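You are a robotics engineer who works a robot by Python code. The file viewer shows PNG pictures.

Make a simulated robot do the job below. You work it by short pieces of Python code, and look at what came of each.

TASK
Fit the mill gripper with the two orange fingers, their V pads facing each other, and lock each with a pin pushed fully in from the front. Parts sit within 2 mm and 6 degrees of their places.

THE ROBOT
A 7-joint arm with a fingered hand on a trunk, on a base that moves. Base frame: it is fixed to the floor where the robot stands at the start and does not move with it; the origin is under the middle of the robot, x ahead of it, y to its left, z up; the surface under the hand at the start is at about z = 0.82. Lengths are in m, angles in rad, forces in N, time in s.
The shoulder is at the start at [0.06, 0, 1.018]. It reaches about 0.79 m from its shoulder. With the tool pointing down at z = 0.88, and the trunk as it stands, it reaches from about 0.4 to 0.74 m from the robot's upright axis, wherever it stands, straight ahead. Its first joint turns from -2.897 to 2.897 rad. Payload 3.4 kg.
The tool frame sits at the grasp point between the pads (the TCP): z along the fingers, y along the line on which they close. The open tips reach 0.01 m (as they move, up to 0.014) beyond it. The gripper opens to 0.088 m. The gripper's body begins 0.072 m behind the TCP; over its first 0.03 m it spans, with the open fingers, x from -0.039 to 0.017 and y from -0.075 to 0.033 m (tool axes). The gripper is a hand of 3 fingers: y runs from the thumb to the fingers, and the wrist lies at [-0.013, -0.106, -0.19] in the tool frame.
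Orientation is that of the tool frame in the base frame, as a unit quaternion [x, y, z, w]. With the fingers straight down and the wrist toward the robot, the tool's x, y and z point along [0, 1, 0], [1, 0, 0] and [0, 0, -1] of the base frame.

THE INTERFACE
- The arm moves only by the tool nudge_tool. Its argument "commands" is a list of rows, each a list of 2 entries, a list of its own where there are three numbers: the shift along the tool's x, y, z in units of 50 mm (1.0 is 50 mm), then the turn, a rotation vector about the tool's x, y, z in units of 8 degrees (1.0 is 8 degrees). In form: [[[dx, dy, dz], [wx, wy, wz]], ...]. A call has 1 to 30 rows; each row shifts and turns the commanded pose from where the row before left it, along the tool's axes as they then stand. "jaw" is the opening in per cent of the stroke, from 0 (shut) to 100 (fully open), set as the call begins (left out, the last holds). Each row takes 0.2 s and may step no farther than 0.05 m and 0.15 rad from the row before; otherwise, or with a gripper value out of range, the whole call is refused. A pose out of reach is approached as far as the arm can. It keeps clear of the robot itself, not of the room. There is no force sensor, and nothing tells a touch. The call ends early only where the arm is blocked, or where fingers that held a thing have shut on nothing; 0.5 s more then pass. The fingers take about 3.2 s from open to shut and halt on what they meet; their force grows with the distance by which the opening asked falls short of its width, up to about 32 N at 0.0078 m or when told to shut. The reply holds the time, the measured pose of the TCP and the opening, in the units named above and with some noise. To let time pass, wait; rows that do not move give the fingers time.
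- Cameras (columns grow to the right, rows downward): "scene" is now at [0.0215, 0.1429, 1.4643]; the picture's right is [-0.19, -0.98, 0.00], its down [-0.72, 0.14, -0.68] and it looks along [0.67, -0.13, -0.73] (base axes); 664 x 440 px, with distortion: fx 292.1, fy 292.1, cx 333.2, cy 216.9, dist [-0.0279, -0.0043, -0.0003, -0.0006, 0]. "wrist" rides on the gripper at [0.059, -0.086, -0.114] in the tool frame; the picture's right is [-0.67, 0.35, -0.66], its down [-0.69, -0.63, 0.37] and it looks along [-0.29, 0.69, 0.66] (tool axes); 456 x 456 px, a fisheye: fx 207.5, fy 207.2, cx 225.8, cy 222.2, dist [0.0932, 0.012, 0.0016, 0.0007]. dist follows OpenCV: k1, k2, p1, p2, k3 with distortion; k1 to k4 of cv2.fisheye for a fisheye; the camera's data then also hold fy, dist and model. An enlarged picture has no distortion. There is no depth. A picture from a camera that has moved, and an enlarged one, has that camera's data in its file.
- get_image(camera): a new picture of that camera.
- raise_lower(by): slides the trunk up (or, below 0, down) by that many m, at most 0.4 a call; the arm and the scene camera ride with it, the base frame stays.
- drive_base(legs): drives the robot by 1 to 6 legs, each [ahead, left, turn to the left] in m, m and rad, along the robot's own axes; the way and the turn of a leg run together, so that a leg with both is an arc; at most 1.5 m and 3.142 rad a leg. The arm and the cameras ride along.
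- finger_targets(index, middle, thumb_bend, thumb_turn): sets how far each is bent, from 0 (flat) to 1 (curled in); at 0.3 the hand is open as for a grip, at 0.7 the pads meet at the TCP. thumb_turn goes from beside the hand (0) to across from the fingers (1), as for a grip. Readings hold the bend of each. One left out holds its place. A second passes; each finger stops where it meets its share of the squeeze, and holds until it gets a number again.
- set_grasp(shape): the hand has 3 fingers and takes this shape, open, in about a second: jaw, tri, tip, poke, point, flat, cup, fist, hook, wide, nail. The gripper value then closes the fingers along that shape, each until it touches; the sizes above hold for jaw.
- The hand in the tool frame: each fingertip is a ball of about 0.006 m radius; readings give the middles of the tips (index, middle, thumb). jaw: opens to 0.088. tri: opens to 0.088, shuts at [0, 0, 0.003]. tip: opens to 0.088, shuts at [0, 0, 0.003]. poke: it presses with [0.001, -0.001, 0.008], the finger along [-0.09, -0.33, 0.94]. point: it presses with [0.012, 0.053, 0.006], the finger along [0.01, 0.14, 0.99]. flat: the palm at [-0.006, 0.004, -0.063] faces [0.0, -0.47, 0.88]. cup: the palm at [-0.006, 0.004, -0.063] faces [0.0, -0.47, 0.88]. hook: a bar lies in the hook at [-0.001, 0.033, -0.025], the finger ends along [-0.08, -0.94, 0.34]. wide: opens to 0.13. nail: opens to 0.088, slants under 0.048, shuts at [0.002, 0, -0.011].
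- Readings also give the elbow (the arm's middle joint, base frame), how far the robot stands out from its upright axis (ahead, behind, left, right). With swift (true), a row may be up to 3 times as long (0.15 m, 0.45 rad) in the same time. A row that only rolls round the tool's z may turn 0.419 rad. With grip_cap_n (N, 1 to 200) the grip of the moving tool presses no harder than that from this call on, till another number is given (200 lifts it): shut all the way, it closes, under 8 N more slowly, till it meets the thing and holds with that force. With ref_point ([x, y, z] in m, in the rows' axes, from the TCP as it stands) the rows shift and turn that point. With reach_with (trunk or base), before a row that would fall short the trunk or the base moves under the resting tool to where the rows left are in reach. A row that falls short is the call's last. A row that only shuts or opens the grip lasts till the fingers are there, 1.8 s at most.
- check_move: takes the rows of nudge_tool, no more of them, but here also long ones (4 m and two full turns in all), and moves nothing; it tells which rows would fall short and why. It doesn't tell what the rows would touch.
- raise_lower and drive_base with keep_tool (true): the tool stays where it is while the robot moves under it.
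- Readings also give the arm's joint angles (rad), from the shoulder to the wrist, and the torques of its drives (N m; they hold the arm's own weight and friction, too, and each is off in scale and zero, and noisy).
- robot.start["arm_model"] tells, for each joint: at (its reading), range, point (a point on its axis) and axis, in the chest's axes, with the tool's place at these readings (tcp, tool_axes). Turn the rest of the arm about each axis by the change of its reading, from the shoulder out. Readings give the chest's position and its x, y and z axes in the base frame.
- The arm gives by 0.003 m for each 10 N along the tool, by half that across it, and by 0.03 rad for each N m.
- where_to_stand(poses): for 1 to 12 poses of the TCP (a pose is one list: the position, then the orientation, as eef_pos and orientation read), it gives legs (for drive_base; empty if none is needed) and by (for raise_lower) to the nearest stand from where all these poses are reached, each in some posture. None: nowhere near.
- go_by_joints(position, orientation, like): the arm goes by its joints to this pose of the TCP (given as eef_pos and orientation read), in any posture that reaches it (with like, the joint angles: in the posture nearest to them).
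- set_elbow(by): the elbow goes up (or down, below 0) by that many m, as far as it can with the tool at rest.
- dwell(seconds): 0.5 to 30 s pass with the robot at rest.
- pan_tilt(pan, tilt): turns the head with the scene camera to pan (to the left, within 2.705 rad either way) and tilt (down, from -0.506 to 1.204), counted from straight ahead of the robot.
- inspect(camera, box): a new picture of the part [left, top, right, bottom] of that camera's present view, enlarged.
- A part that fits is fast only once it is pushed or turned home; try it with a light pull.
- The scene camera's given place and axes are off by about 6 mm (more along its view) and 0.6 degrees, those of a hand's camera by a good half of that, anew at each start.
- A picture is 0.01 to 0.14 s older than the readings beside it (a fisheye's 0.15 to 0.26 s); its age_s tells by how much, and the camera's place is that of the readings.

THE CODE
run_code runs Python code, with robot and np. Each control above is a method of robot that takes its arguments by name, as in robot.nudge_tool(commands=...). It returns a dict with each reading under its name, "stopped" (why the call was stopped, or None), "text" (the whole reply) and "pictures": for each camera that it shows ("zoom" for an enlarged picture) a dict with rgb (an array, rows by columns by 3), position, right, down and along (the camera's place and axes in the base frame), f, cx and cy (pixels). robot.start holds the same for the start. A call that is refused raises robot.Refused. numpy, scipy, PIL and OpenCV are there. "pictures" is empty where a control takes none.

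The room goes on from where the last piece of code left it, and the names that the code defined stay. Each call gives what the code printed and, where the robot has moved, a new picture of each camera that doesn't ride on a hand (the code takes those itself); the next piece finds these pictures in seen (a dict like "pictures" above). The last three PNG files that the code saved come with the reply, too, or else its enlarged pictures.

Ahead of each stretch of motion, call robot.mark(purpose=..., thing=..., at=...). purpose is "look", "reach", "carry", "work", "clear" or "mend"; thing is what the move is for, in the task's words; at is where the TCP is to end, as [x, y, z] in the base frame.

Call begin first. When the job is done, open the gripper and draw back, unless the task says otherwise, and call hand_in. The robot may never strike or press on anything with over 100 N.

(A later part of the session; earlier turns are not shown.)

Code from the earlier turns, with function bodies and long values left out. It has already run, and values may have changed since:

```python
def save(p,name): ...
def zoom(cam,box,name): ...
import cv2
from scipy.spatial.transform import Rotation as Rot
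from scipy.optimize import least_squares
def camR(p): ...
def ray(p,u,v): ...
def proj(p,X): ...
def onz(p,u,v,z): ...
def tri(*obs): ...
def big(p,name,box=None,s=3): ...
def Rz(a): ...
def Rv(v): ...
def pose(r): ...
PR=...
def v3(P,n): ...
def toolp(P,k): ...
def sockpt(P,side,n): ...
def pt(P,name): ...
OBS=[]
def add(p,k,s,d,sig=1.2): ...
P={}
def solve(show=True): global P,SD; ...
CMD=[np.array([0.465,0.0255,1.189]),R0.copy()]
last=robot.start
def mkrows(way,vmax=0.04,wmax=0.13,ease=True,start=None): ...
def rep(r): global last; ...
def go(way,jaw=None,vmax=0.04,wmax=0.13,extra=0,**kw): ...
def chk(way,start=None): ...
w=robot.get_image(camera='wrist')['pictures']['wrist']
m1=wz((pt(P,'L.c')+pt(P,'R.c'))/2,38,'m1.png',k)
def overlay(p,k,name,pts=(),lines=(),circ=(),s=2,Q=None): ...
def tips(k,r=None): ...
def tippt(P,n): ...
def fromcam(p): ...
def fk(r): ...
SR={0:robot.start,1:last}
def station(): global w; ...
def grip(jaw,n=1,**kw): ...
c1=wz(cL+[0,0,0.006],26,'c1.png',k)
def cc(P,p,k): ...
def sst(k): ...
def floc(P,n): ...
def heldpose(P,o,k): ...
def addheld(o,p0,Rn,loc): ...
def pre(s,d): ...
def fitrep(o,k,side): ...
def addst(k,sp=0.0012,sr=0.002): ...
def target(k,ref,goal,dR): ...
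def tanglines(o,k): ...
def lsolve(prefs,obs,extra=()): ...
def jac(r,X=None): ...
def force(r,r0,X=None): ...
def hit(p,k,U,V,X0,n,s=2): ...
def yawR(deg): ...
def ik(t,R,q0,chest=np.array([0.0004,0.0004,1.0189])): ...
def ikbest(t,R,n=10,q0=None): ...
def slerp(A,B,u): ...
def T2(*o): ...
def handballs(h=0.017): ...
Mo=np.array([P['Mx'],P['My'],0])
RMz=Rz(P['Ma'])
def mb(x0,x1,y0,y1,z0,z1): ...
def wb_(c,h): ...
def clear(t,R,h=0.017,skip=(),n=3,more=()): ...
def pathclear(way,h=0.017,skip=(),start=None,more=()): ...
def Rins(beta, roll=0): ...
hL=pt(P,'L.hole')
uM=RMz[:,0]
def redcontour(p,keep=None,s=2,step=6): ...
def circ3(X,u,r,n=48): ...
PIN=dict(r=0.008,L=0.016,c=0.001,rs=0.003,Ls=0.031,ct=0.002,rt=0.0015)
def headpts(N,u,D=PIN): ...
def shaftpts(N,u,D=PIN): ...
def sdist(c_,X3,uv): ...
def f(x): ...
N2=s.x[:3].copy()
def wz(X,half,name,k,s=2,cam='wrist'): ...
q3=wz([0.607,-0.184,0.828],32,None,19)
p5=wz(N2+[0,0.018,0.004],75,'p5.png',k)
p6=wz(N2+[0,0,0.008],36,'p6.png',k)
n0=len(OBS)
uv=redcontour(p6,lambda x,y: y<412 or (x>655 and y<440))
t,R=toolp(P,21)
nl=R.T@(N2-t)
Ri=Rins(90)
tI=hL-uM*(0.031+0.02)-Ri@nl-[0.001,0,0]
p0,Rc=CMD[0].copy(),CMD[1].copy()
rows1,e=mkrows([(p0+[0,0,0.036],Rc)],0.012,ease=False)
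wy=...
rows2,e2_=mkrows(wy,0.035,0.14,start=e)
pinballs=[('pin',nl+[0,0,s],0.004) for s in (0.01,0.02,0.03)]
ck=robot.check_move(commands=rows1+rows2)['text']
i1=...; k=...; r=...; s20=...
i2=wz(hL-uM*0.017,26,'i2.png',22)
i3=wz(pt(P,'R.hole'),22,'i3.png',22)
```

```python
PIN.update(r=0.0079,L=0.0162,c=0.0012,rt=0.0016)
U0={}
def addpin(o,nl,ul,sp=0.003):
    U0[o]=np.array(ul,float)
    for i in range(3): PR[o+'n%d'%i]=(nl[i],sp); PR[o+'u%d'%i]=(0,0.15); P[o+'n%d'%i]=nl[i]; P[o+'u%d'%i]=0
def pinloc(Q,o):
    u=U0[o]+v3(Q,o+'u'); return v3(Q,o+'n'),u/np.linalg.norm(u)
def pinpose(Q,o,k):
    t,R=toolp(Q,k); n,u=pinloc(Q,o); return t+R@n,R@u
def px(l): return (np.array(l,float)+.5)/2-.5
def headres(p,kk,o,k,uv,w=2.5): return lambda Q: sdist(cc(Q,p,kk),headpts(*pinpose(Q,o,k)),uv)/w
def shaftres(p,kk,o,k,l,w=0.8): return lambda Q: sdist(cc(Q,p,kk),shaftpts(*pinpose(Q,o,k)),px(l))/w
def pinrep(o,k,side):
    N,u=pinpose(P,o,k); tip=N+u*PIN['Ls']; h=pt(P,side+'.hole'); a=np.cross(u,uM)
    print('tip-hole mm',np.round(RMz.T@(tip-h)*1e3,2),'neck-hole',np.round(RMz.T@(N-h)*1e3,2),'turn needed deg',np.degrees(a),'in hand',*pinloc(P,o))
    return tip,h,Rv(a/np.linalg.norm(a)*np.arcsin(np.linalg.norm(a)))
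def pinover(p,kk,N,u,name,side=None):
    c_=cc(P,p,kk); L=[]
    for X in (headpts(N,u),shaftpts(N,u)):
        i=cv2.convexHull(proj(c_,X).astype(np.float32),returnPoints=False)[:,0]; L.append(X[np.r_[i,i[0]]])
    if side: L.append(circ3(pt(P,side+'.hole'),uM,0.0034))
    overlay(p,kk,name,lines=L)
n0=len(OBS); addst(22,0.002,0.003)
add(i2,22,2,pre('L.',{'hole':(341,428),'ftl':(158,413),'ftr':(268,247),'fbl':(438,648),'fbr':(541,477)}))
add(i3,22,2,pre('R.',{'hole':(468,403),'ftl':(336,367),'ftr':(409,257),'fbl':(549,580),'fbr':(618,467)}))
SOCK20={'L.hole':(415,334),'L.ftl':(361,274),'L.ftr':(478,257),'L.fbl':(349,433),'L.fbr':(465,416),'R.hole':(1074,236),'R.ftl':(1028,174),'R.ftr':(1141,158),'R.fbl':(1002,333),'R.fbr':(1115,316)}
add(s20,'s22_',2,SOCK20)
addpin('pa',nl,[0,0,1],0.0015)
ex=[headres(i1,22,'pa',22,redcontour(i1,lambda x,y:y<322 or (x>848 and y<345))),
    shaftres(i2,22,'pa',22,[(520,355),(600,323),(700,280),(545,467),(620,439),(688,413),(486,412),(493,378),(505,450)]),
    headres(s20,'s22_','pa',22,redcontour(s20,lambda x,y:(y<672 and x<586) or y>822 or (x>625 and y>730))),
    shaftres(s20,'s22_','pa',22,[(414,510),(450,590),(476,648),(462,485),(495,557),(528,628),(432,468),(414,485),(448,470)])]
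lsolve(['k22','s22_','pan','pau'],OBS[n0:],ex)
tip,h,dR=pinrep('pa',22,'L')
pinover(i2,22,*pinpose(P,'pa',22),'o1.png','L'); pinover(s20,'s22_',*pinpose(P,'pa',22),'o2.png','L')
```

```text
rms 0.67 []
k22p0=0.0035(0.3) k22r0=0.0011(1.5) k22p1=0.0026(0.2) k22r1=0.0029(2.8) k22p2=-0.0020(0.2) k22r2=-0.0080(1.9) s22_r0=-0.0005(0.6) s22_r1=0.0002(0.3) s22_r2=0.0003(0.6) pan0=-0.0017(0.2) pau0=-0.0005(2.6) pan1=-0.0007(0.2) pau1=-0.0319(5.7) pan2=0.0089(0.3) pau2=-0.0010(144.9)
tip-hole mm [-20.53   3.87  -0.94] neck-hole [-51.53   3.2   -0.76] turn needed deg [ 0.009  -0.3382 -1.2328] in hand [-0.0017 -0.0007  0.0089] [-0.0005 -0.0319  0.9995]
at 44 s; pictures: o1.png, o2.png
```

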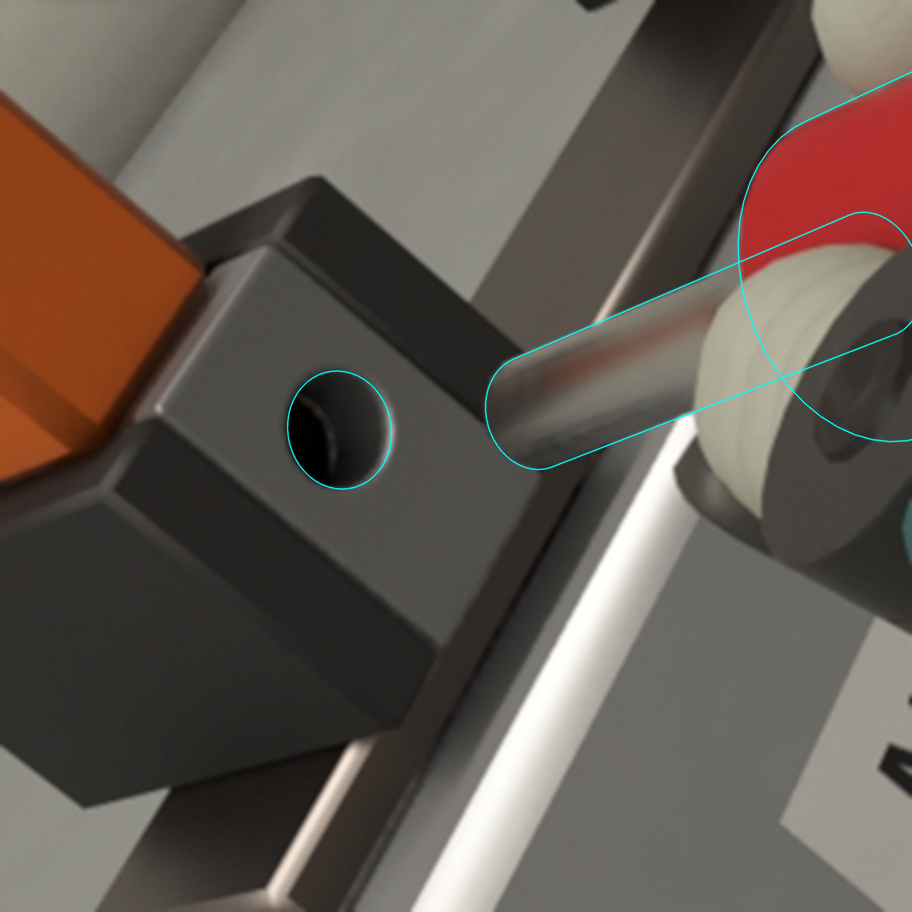

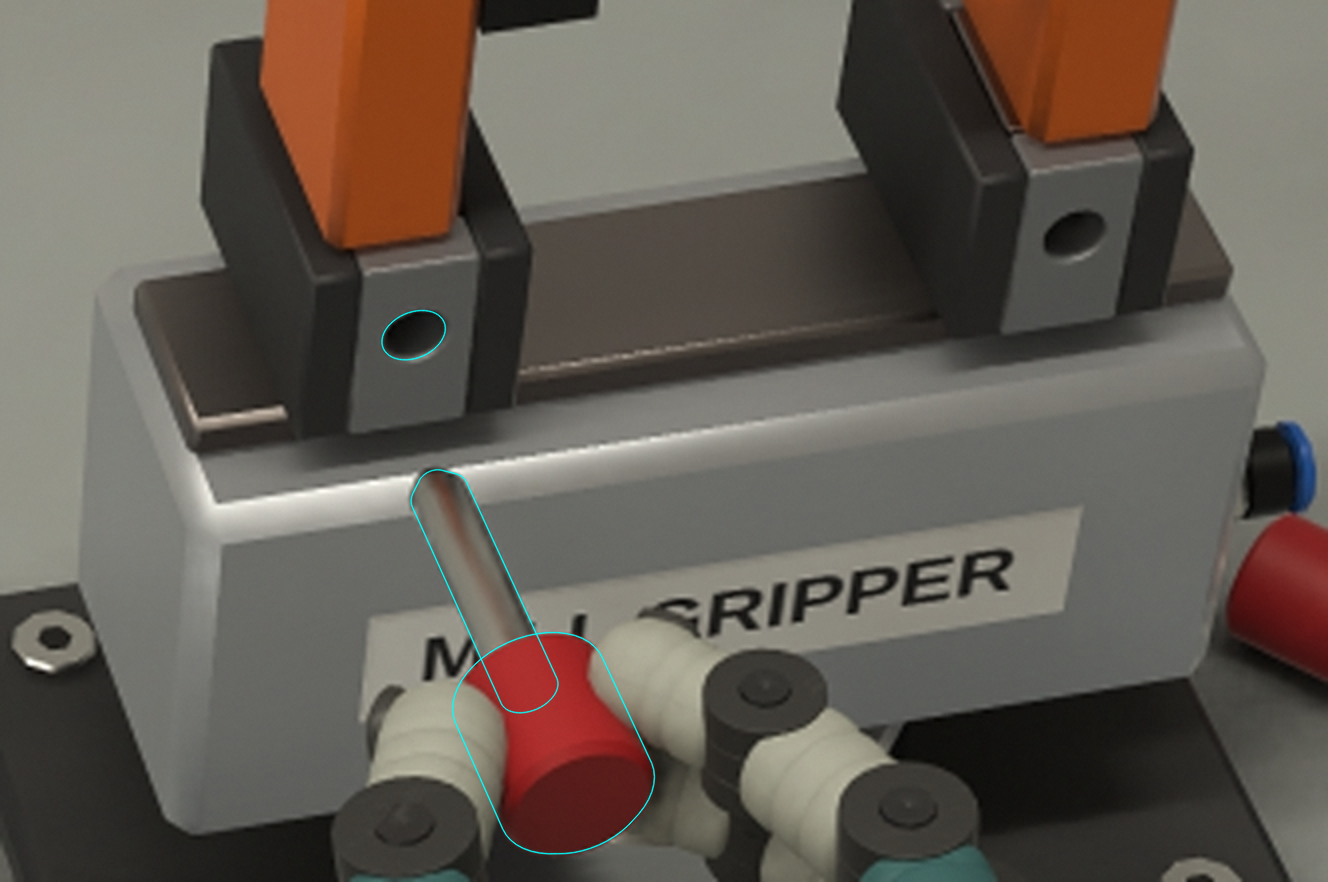

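```python
r=go([target(22,tip,h-uM*0.0035,dR)],vmax=0.008,extra=1); print(r['fingertips'])
k=station()
i4=wz(hL-uM*0.02,38,'i4.png',k)
s21=wz(hL-uM*0.02+[0,-0.02,0],25,'s21.png',sst(k),cam='scene')
```

```text
t 45.0 stop None pos [ 0.5472 -0.0528  0.9205] err mm [ 0.7 -0.2 -0.6] rot mrad [-2.9  0.2  3.5] w 0.0099 tq [0.33, -9.81, 3.51, -2.36, -0.44, -0.55, -0.1]
[[0.0054, 0.0084, 0.003], [-0.0095, 0.0094, 0.0037], [-0.0004, -0.0121, 0.0016]]
station 23 | cam [ 0.4 -2.3  1.5] [-6. -2.  2.] | eef [ 0.7 -0.2 -0.6] [-3.  0.  3.] | fk [ 0.4 -1.1 -1. ] [-3. -1.  3.]
at 45 s; pictures: scene, i4.png, s21.png
```

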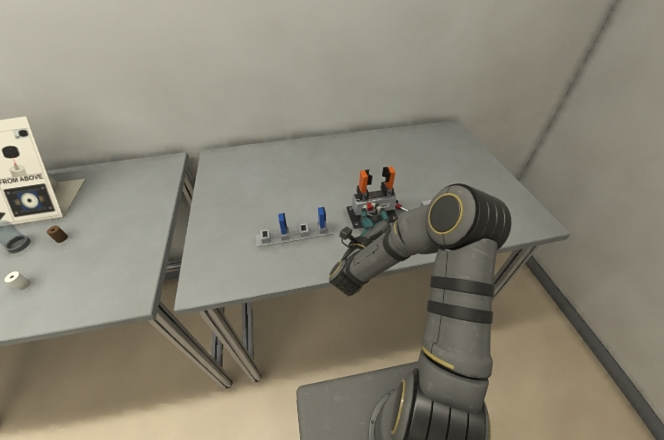

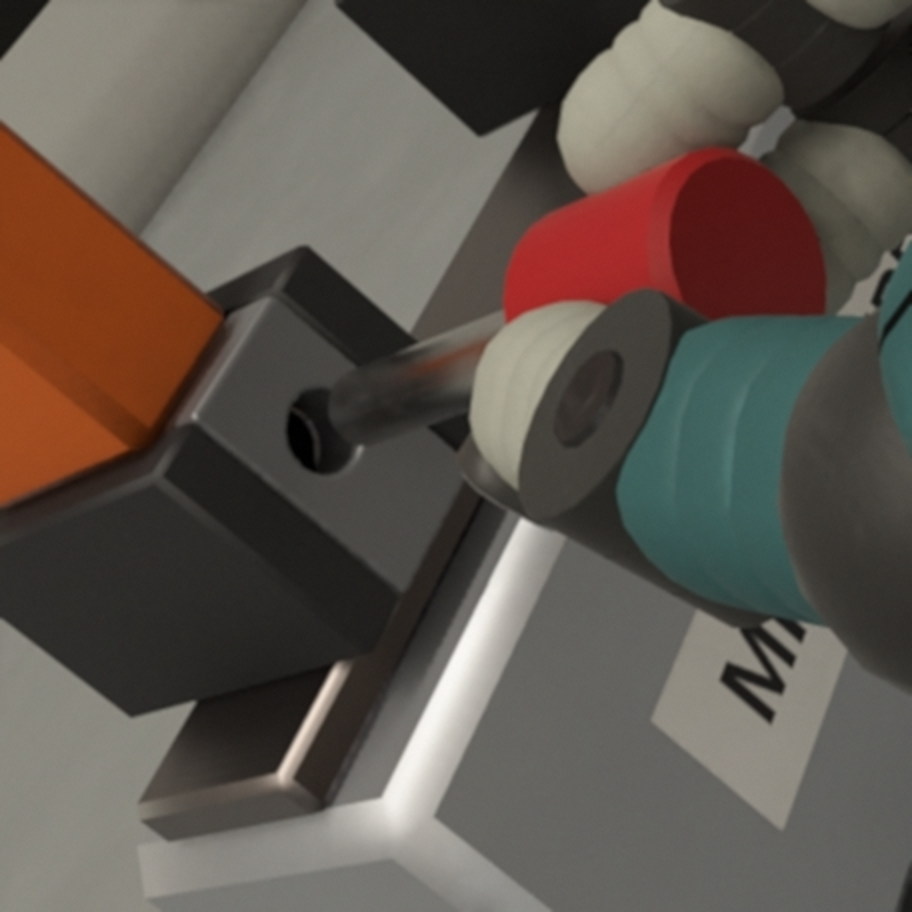

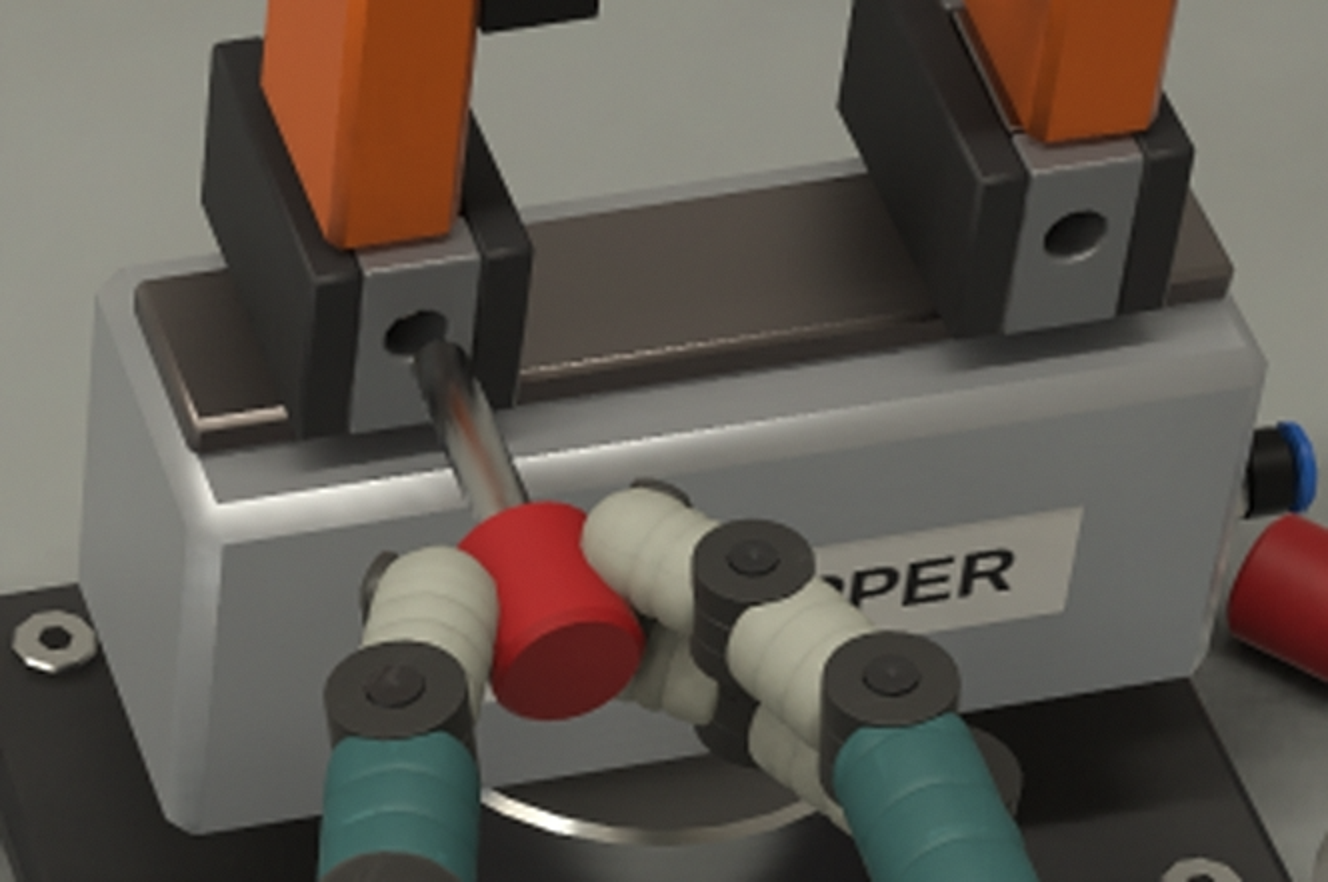

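```python
n0=len(OBS)
def likest(k,j,sp=0.002,sr=0.002):
    for i in range(3): PR['k%dp%d'%(k,i)]=(P['k%dp%d'%(j,i)],sp); PR['k%dr%d'%(k,i)]=(P['k%dr%d'%(j,i)],sr)
likest(23,22)
add(i4,23,2,pre('L.',{'hole':(326,430),'ftl':(192,419),'ftr':(273,295),'fbl':(399,594)}))
add(s21,'s23_',2,{n:(u+1,v) for n,(u,v) in SOCK20.items()})
addpin('pb',*pinloc(P,'pa'),0.0005)
ex=[headres(i4,23,'pb',23,redcontour(i4,lambda x,y:y<283 or (x>818 and y<308))),
    shaftres(i4,23,'pb',23,[(360,367),(415,344),(495,311),(372,443),(425,425),(465,411),(329,405)]),
    headres(s21,'s23_','pb',23,redcontour(s21,lambda x,y:(y<540 and x<578) or y>690 or (x>618 and y>602))),
    shaftres(s21,'s23_','pb',23,[(417,380),(458,478),(472,512),(484,400),(508,453),(526,496)])]
lsolve(['k23','s23_','pbn','pbu'],OBS[n0:],ex)
tip,h,dR=pinrep('pb',23,'L')
pinover(i4,23,*pinpose(P,'pb',23),'o1.png','L'); pinover(s21,'s23_',*pinpose(P,'pb',23),'o2.png','L')
```

```text
rms 0.42 []
k23p0=0.0017(0.4) k23r0=0.0008(2.0) k23p1=0.0027(0.2) k23r1=0.0032(1.9) k23p2=-0.0029(0.2) k23r2=-0.0068(2.0) s23_r0=0.0003(0.6) s23_r1=-0.0002(0.3) s23_r2=-0.0001(0.6) pbn0=-0.0020(0.2) pbu0=0.0091(3.5) pbn1=-0.0009(0.2) pbu1=0.0045(5.9) pbn2=0.0095(0.3) pbu2=0.0000(138.0)
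tip-hole mm [-2.45 -1.2   0.01] neck-hole [-33.44  -1.25  -0.41] turn needed deg [-0.0204  0.7689 -0.0979] in hand [-0.002  -0.0009  0.0095] [ 0.0086 -0.0275  0.9996]
at 45 s; pictures: o1.png, o2.png
```

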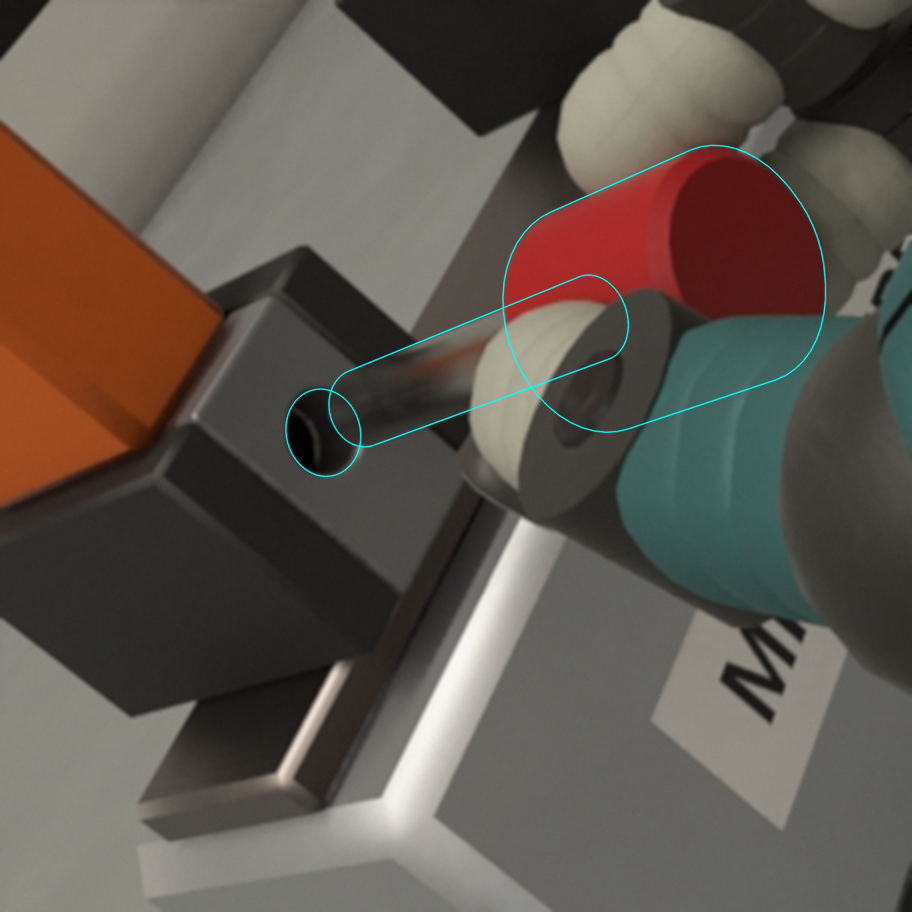

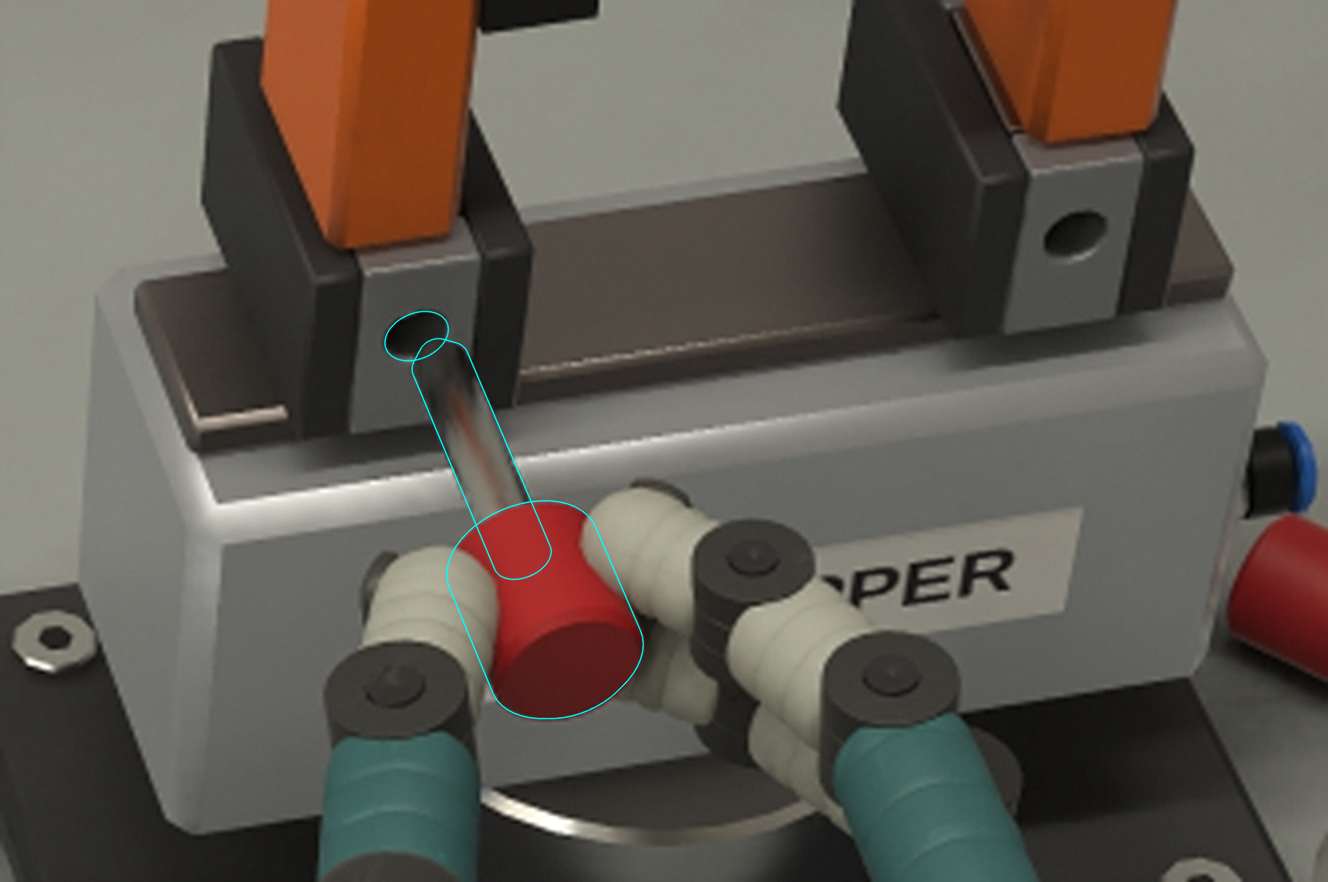

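```python
robot.mark(purpose='work',thing='pin into the left socket',at=(CMD[0]+uM*0.034).tolist())
dRh=Rv(Rot.from_matrix(dR).as_rotvec()*0.6)
r=go([target(23,tip,h-uM*0.001,dRh),target(23,tip,h+uM*0.009,dRh)],vmax=0.004); print(r['fingertips'])
k=station(); print('force',force(last,SR[23],h))
i5=wz(hL-uM*0.012,38,'i5.png',k)
s22=wz(hL-uM*0.01+[0,-0.02,0],25,'s22.png',sst(k),cam='scene')
```

```text
t 46.1 stop None pos [ 0.5583 -0.0518  0.9197] err mm [ 0.4 -0.7 -1.7] rot mrad [-2.7  0.7  1.7] w 0.0099 tq [-0.17, -9.55, 3.72, -2.58, -0.48, -0.51, -0.08]
[[0.0054, 0.0084, 0.003], [-0.0095, 0.0094, 0.0037], [-0.0004, -0.0121, 0.0016]]
station 24 | cam [-0.9 -1.8  0.4] [-5. -2.  4.] | eef [ 0.4 -0.7 -1.7] [-3.  1.  2.] | fk [-0.1 -1.  -1.2] [-1. -1.  3.]
force [-0.1289 -0.3851 -0.0533]
at 46 s; pictures: scene, i5.png, s22.png
```

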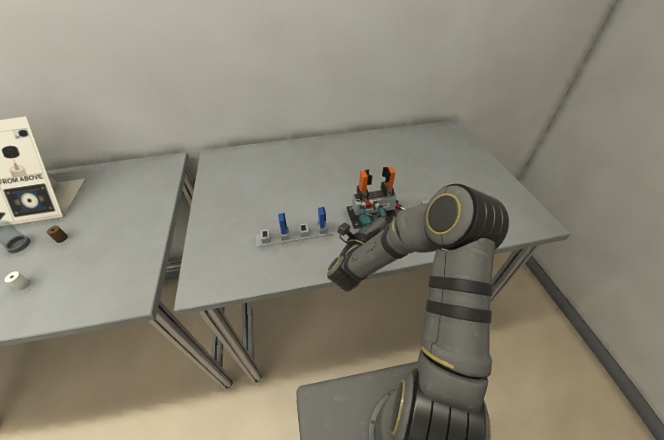

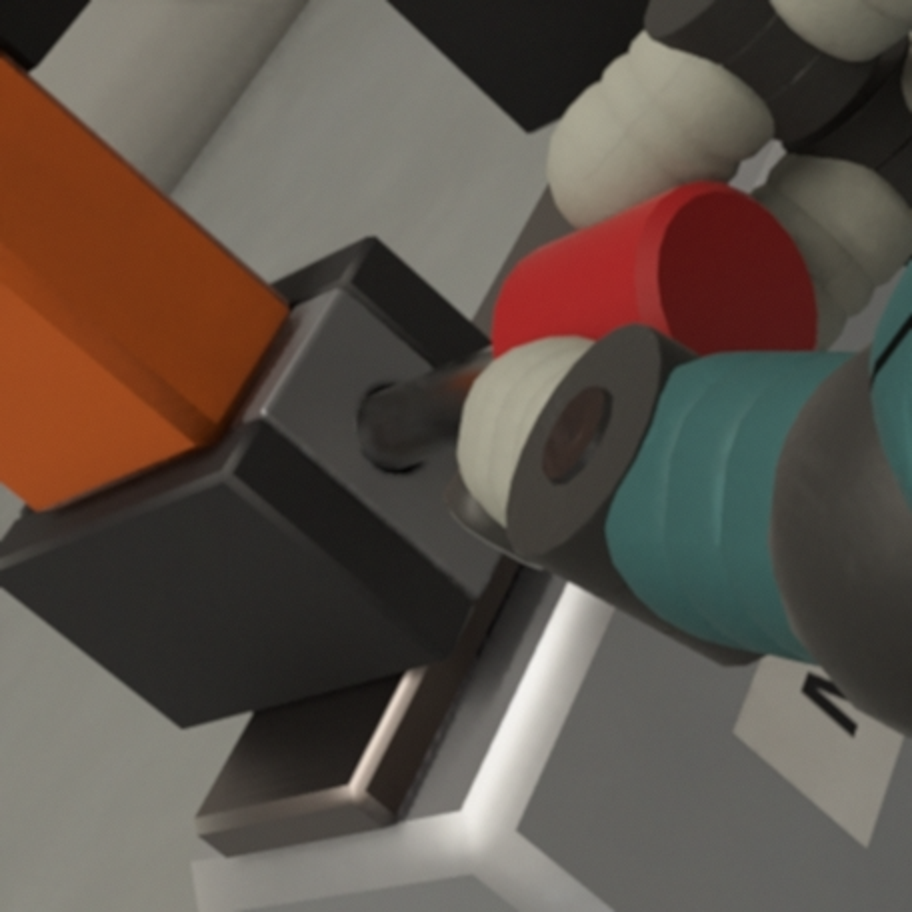

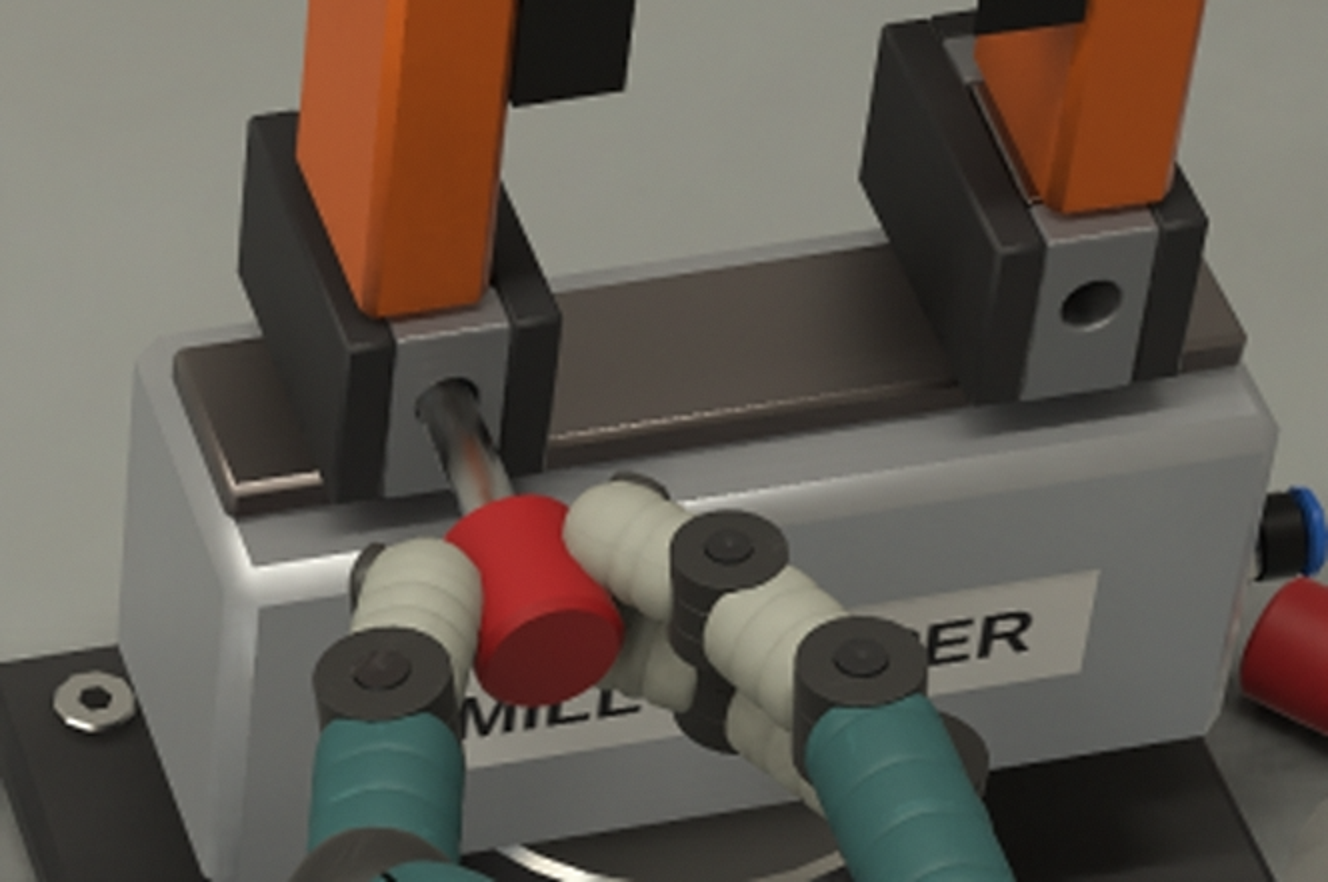

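```python
r=go([(CMD[0]+uM*0.0245,CMD[1])],vmax=0.005); print(r['fingertips'])
k=station(); print('force',force(last,SR[24],h))
i6=wz(hL-uM*0.006,38,'i6.png',k)
s23=wz(hL-uM*0.01+[0,-0.02,0],25,'s23.png',sst(k),cam='scene')
```

```text
t 47.9 stop None pos [ 0.5808 -0.0509  0.9211] err mm [-1.6 -0.5 -0.3] rot mrad [-2.7  0.7  1.7] w 0.0106 tq [-0.43, -10.55, 4.28, -3.97, -0.92, -0.39, -0.1]
[[0.0049, 0.0079, 0.0018], [-0.0089, 0.0091, 0.0028], [-0.0004, -0.0121, 0.0016]]
station 25 | cam [-1.2 -2.9  2.5] [-5. -1.  2.] | eef [-1.6 -0.5 -0.3] [-3.  1.  2.] | fk [-0.8 -0.8 -0.2] [-3. -1.  2.]
force [-4.6056 -0.0004 -0.8658]
at 48 s; pictures: scene, i6.png, s23.png
```

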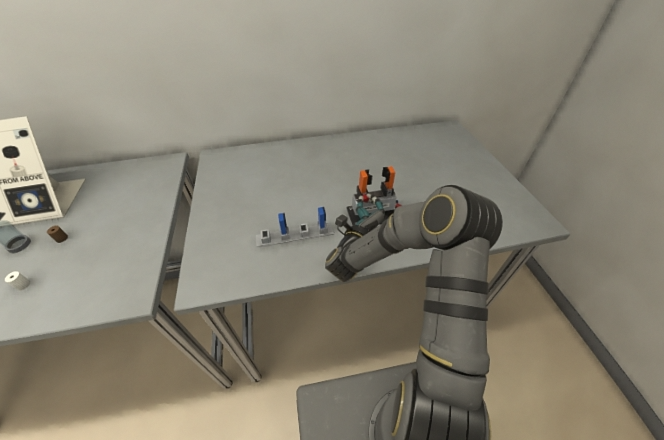

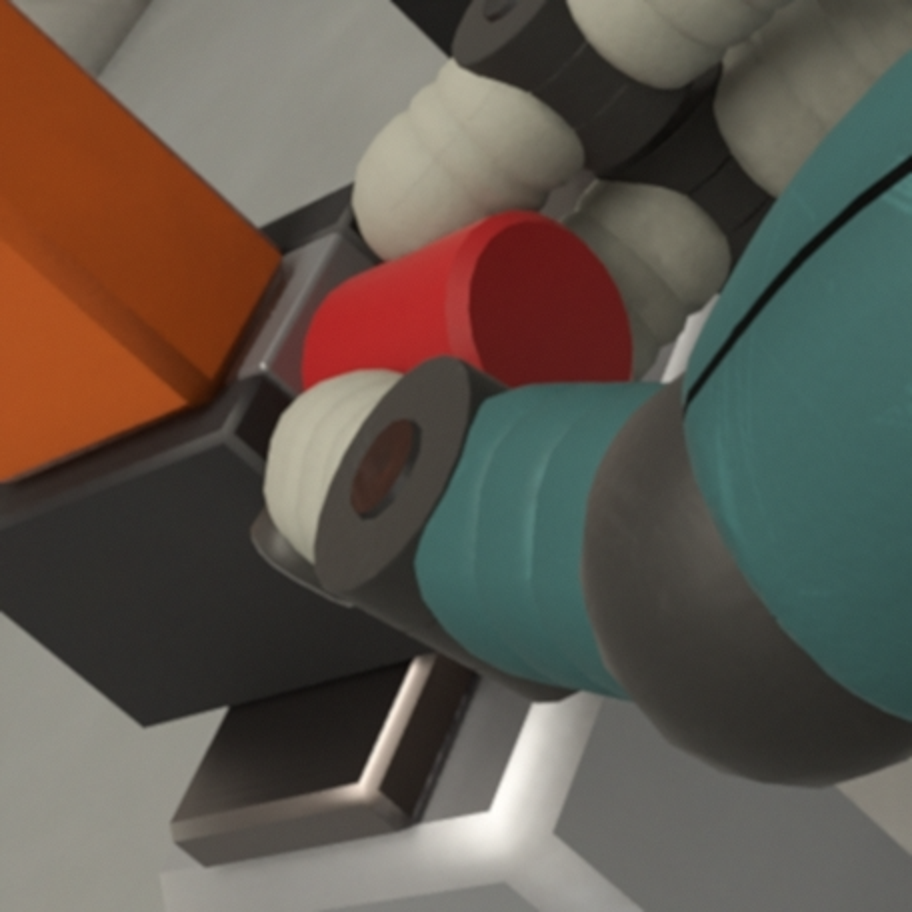

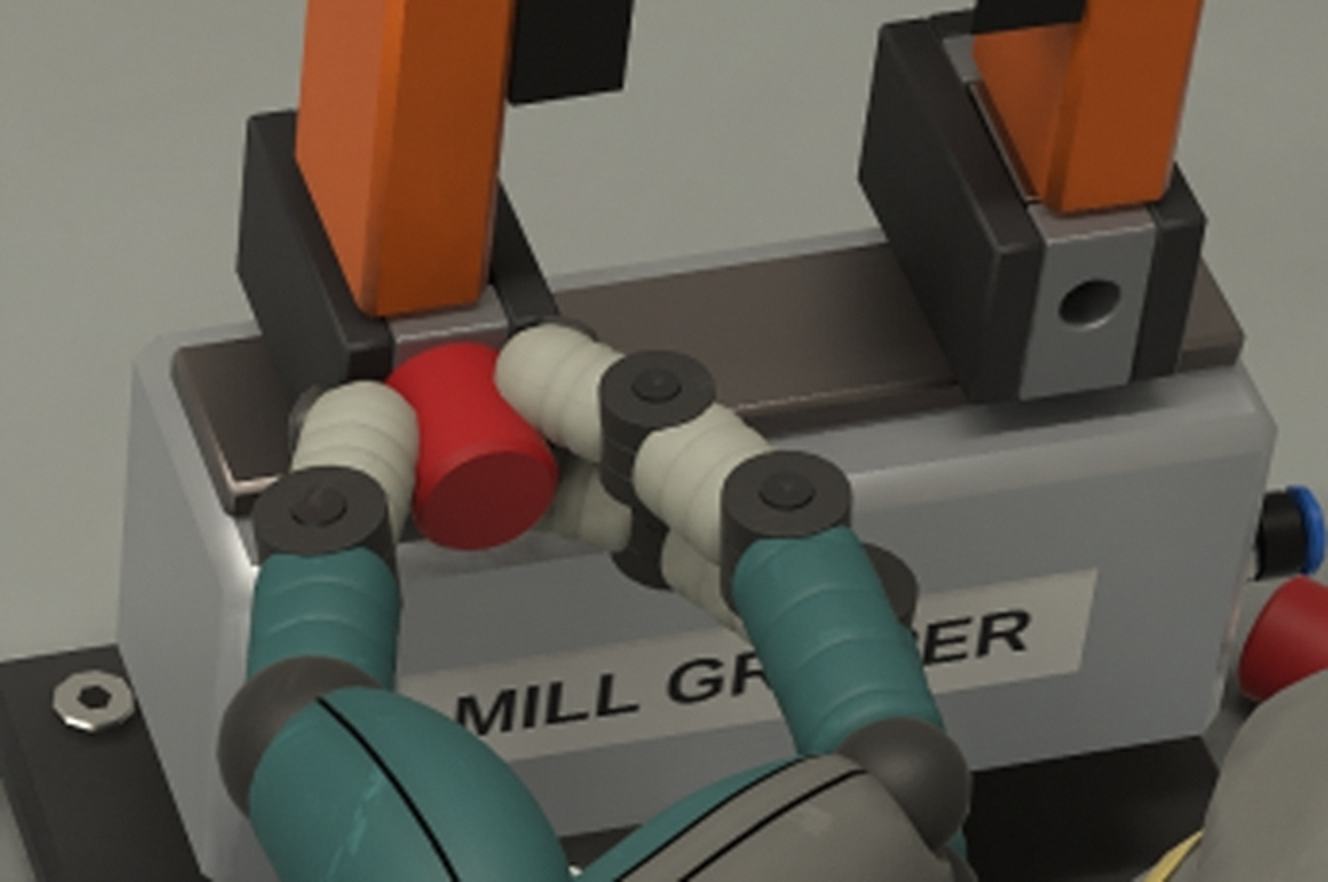

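```python
n0=len(OBS)
SOCK23={'L.ftl':(395,343),'L.ftr':(508,326),'R.hole':(1090,304),'R.ftl':(1045,241),'R.ftr':(1156,226),'R.fbl':(1020,400),'R.fbr':(1130,384)}
add(s23,'s25_',2,SOCK23)
lsolve(['s25_'],OBS[n0:])
def gapfit(side,views):
    h=pt(P,side+'.hole')
    def pose_(x):
        u=RMz@np.array([1,x[3],x[4]]); return h+RMz@x[:3],u/np.linalg.norm(u)
    def f(x): return np.concatenate([sdist(cc(P,p,kk),headpts(*pose_(x)),uv)/2.5 for p,kk,uv in views]+[x[1:3]/0.0003,x[3:]/0.02])
    s=least_squares(f,np.zeros(5),x_scale=[1e-3]*3+[0.02]*2,loss='soft_l1'); print('neck-hole mm',s.x[:3]*1e3,'deg',np.degrees(s.x[3:]),np.std(s.fun)); return pose_(s.x)
vs=(s23,'s25_',redcontour(s23,lambda x,y:(y<372 and x<495) or y>520 or (x>535 and y>432)))
gapfit('L',[vs])
n0=len(OBS); likest(25,23)
for n,X in (('sc',Mo+RMz@[0.038,0.048,0.905]),('bo',Mo+RMz@[-0.006,0.057,0.897])):
    for i in range(3): PR['F%s%d'%(n,i)]=(X[i],0.002); P['F%s%d'%(n,i)]=X[i]
add(i1,22,2,{'F.sc':(211,658),'F.bo':(433,741)}); add(i4,23,2,{'F.sc':(133,716),'F.bo':(437,817)}); add(s20,'s22_',2,{'F.sc':(201,203),'F.bo':(223,546)}); add(c1,5,2,{'F.sc':(303,181)}); add(m1,1,2,{'F.sc':(132,116)})
add(i6,25,2,{'F.sc':(145,726),'F.bo':(554,832),'L.ftl':(262,367),'L.ftr':(341,236)})
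lsolve(['k25','Fsc','Fbo'],OBS[n0:])
vw=(i6,25,redcontour(i6,lambda x,y:y<352 or (x>625 and y<375)))
N,u=gapfit('L',[vs,vw]); gapfit('L',[vw])
t,R=toolp(P,25); print('neck in hand',R.T@(N-t))
pinover(s23,'s25_',hL,uM,'o2.png'); pinover(i6,25,hL,uM,'o1.png')
```

```text
rms 0.83 []
s25_r0=0.0002(0.7) s25_r1=-0.0002(0.3) s25_r2=0.0000(0.6)
neck-hole mm [0.7803 0.0264 0.0591] deg [-0.0377  0.1887] 0.46465789741019126
rms 0.73 []
k25p0=0.0007(0.7) k25r0=0.0001(2.0) k25p1=0.0033(0.4) k25r1=0.0036(1.9) k25p2=-0.0028(0.3) k25r2=-0.0064(1.9) Fsc0=0.6290(0.2) Fsc1=-0.0366(0.1) Fsc2=0.9058(0.2) Fbo0=0.5855(0.6) Fbo1=-0.0285(0.3) Fbo2=0.8973(0.4)
neck-hole mm [-0.1783  0.1928  0.8692] deg [-0.1012  0.8418] 0.680726583747867
neck-hole mm [-0.1261  0.141   0.7312] deg [0.3962 0.5287] 0.7223140909503575
neck in hand [-0.0021 -0.001   0.0094]
at 48 s; pictures: o2.png, o1.png
```

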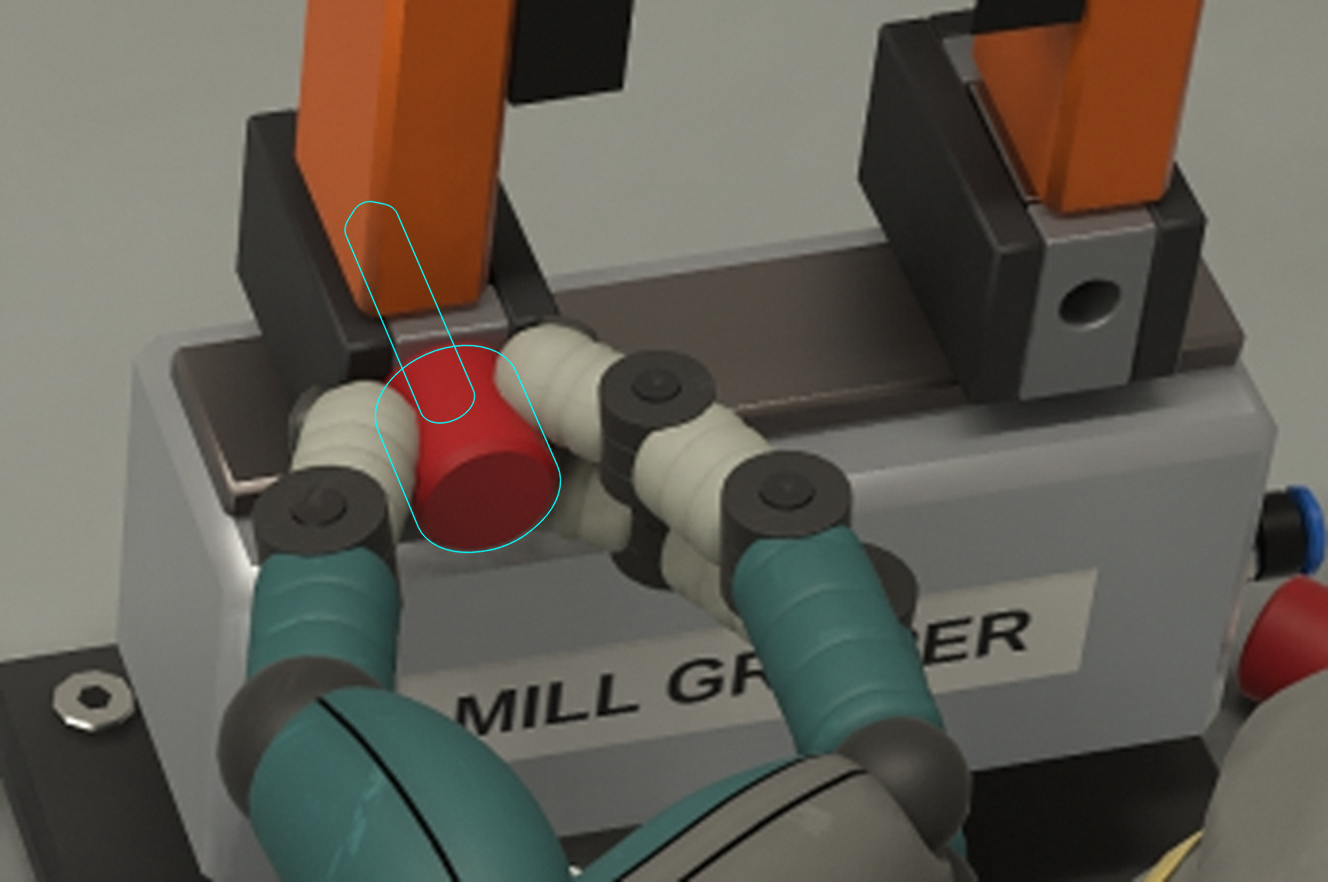

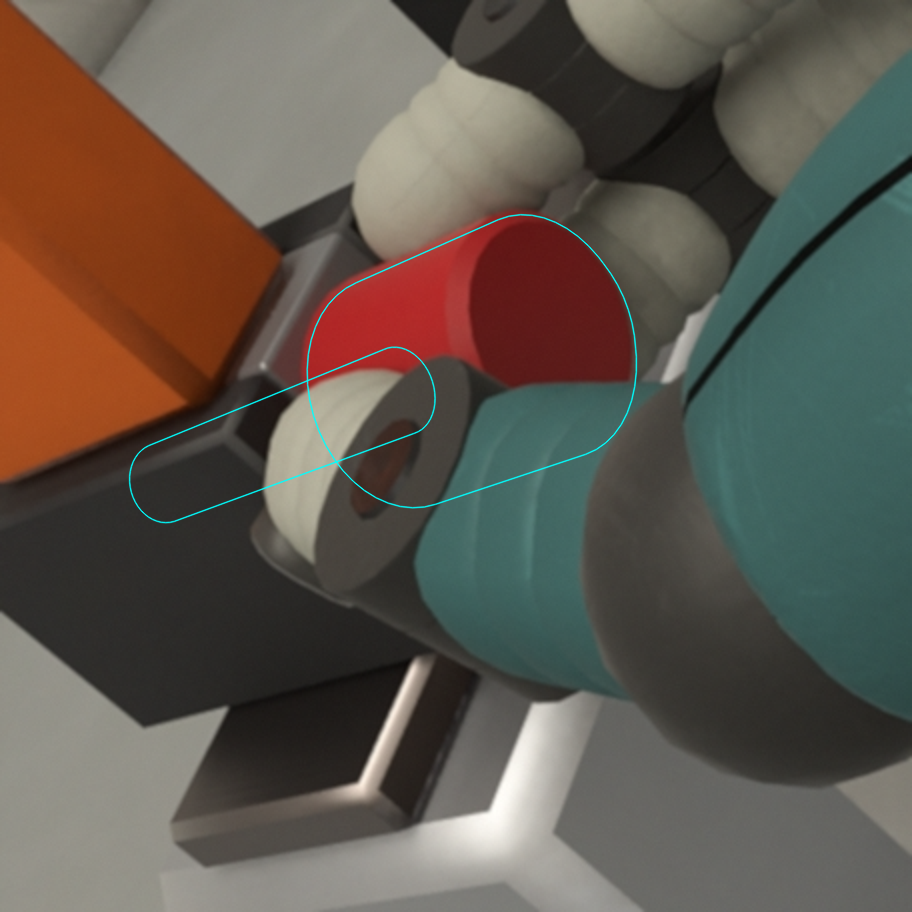

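```python
pHome=CMD[0].copy()
r=go([(pHome+uM*0.0022+[0,0,-0.0003],CMD[1])],extra=1); print('force',force(last,SR[24],h))
r=go([(pHome-uM*0.0033+[0,0,-0.0003],CMD[1])],vmax=0.003); print(r['fingertips'])
k=station(); print('force',force(last,SR[24],h))
i7=wz(hL-uM*0.006,38,'i7.png',k)
s24=wz(hL-uM*0.01+[0,-0.02,0],25,'s24.png',sst(k),cam='scene')
def sceneshift(pnew,kn,pref,kr,box):
    # carry the scene camera's small turn over from a reference picture by matching a static patch
    a=cv2.cvtColor(pref['rgb'],cv2.COLOR_RGB2GRAY).astype(np.float32); b=cv2.cvtColor(pnew['rgb'],cv2.COLOR_RGB2GRAY).astype(np.float32)
    from scipy.ndimage import map_coordinates,gaussian_filter
    a=gaussian_filter(a,1.2);b=gaussian_filter(b,1.2)
    us,vs_=np.meshgrid(np.arange(box[0]//2,box[2]//2,2),np.arange(box[1]//2,box[3]//2,2)); us=us.ravel();vs_=vs_.ravel()
    c_=cc(P,pref,kr); D=np.c_[(us-pref['cx'])/pref['f'],(vs_-pref['cy'])/pref['f'],np.ones(len(us))]@camR(c_).T; X=c_['position']+D*((0.915-c_['position'][2])/D[:,2])[:,None]
    def f(x):
        Q=dict(P); Q.update({kn+'r%d'%i:x[i] for i in range(3)}); uv=proj(cc(Q,pnew,kn),X)
        return np.r_[(map_coordinates(b,[uv[:,1],uv[:,0]],order=1,mode='nearest')*x[3]-a[vs_,us])/10,x[:3]/0.001]
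    s=least_squares(f,[0,0,0,1],x_scale=[1e-3]*3+[1],diff_step=None); P.update({kn+'r%d'%i:s.x[i] for i in range(3)}); print('scene turn',s.x*1e3,np.std(s.fun))
sceneshift(s24,'s26_',s23,'s25_',(950,220,1230,420))
N,u=gapfit('L',[(s24,'s26_',redcontour(s24,lambda x,y:(y<372 and x<495) or y>530 or (x>540 and y>442)))])
```

```text
t 48.5 stop None pos [ 0.5811 -0.051   0.921 ] err mm [-3.5 -0.6 -0.1] rot mrad [-2.7  0.7  1.7] w 0.0104 tq [-0.3, -10.44, 3.88, -4.62, -1.0, 0.01, -0.17]
force [-8.8099  0.8154  0.3765]
t 49.6 stop None pos [ 0.5789 -0.0511  0.921 ] err mm [-0.2 -0.6 -0.1] rot mrad [-2.7  0.7  1.7] w 0.0113 tq [-0.05, -10.11, 3.88, -2.44, -0.42, -0.61, -0.08]
[[0.0044, 0.0097, 0.0027], [-0.01, 0.0086, 0.0023], [-0.0004, -0.0121, 0.0016]]
station 26 | cam [-1.5 -2.1  1.6] [-4. -3.  5.] | eef [-0.2 -0.6 -0.1] [-3.  1.  2.] | fk [ 1.1  0.2 -0.4] [-2. -2.  5.]
force [ 0.8949 -0.0605 -0.327 ]
scene turn [  0.2667  -0.1571   0.0743 999.2713] 0.11805443084579191
neck-hole mm [-2.1284 -0.1535  0.0892] deg [ 0.4192 -0.095 ] 0.27382624641183856
at 50 s; pictures: scene, i7.png, s24.png
```

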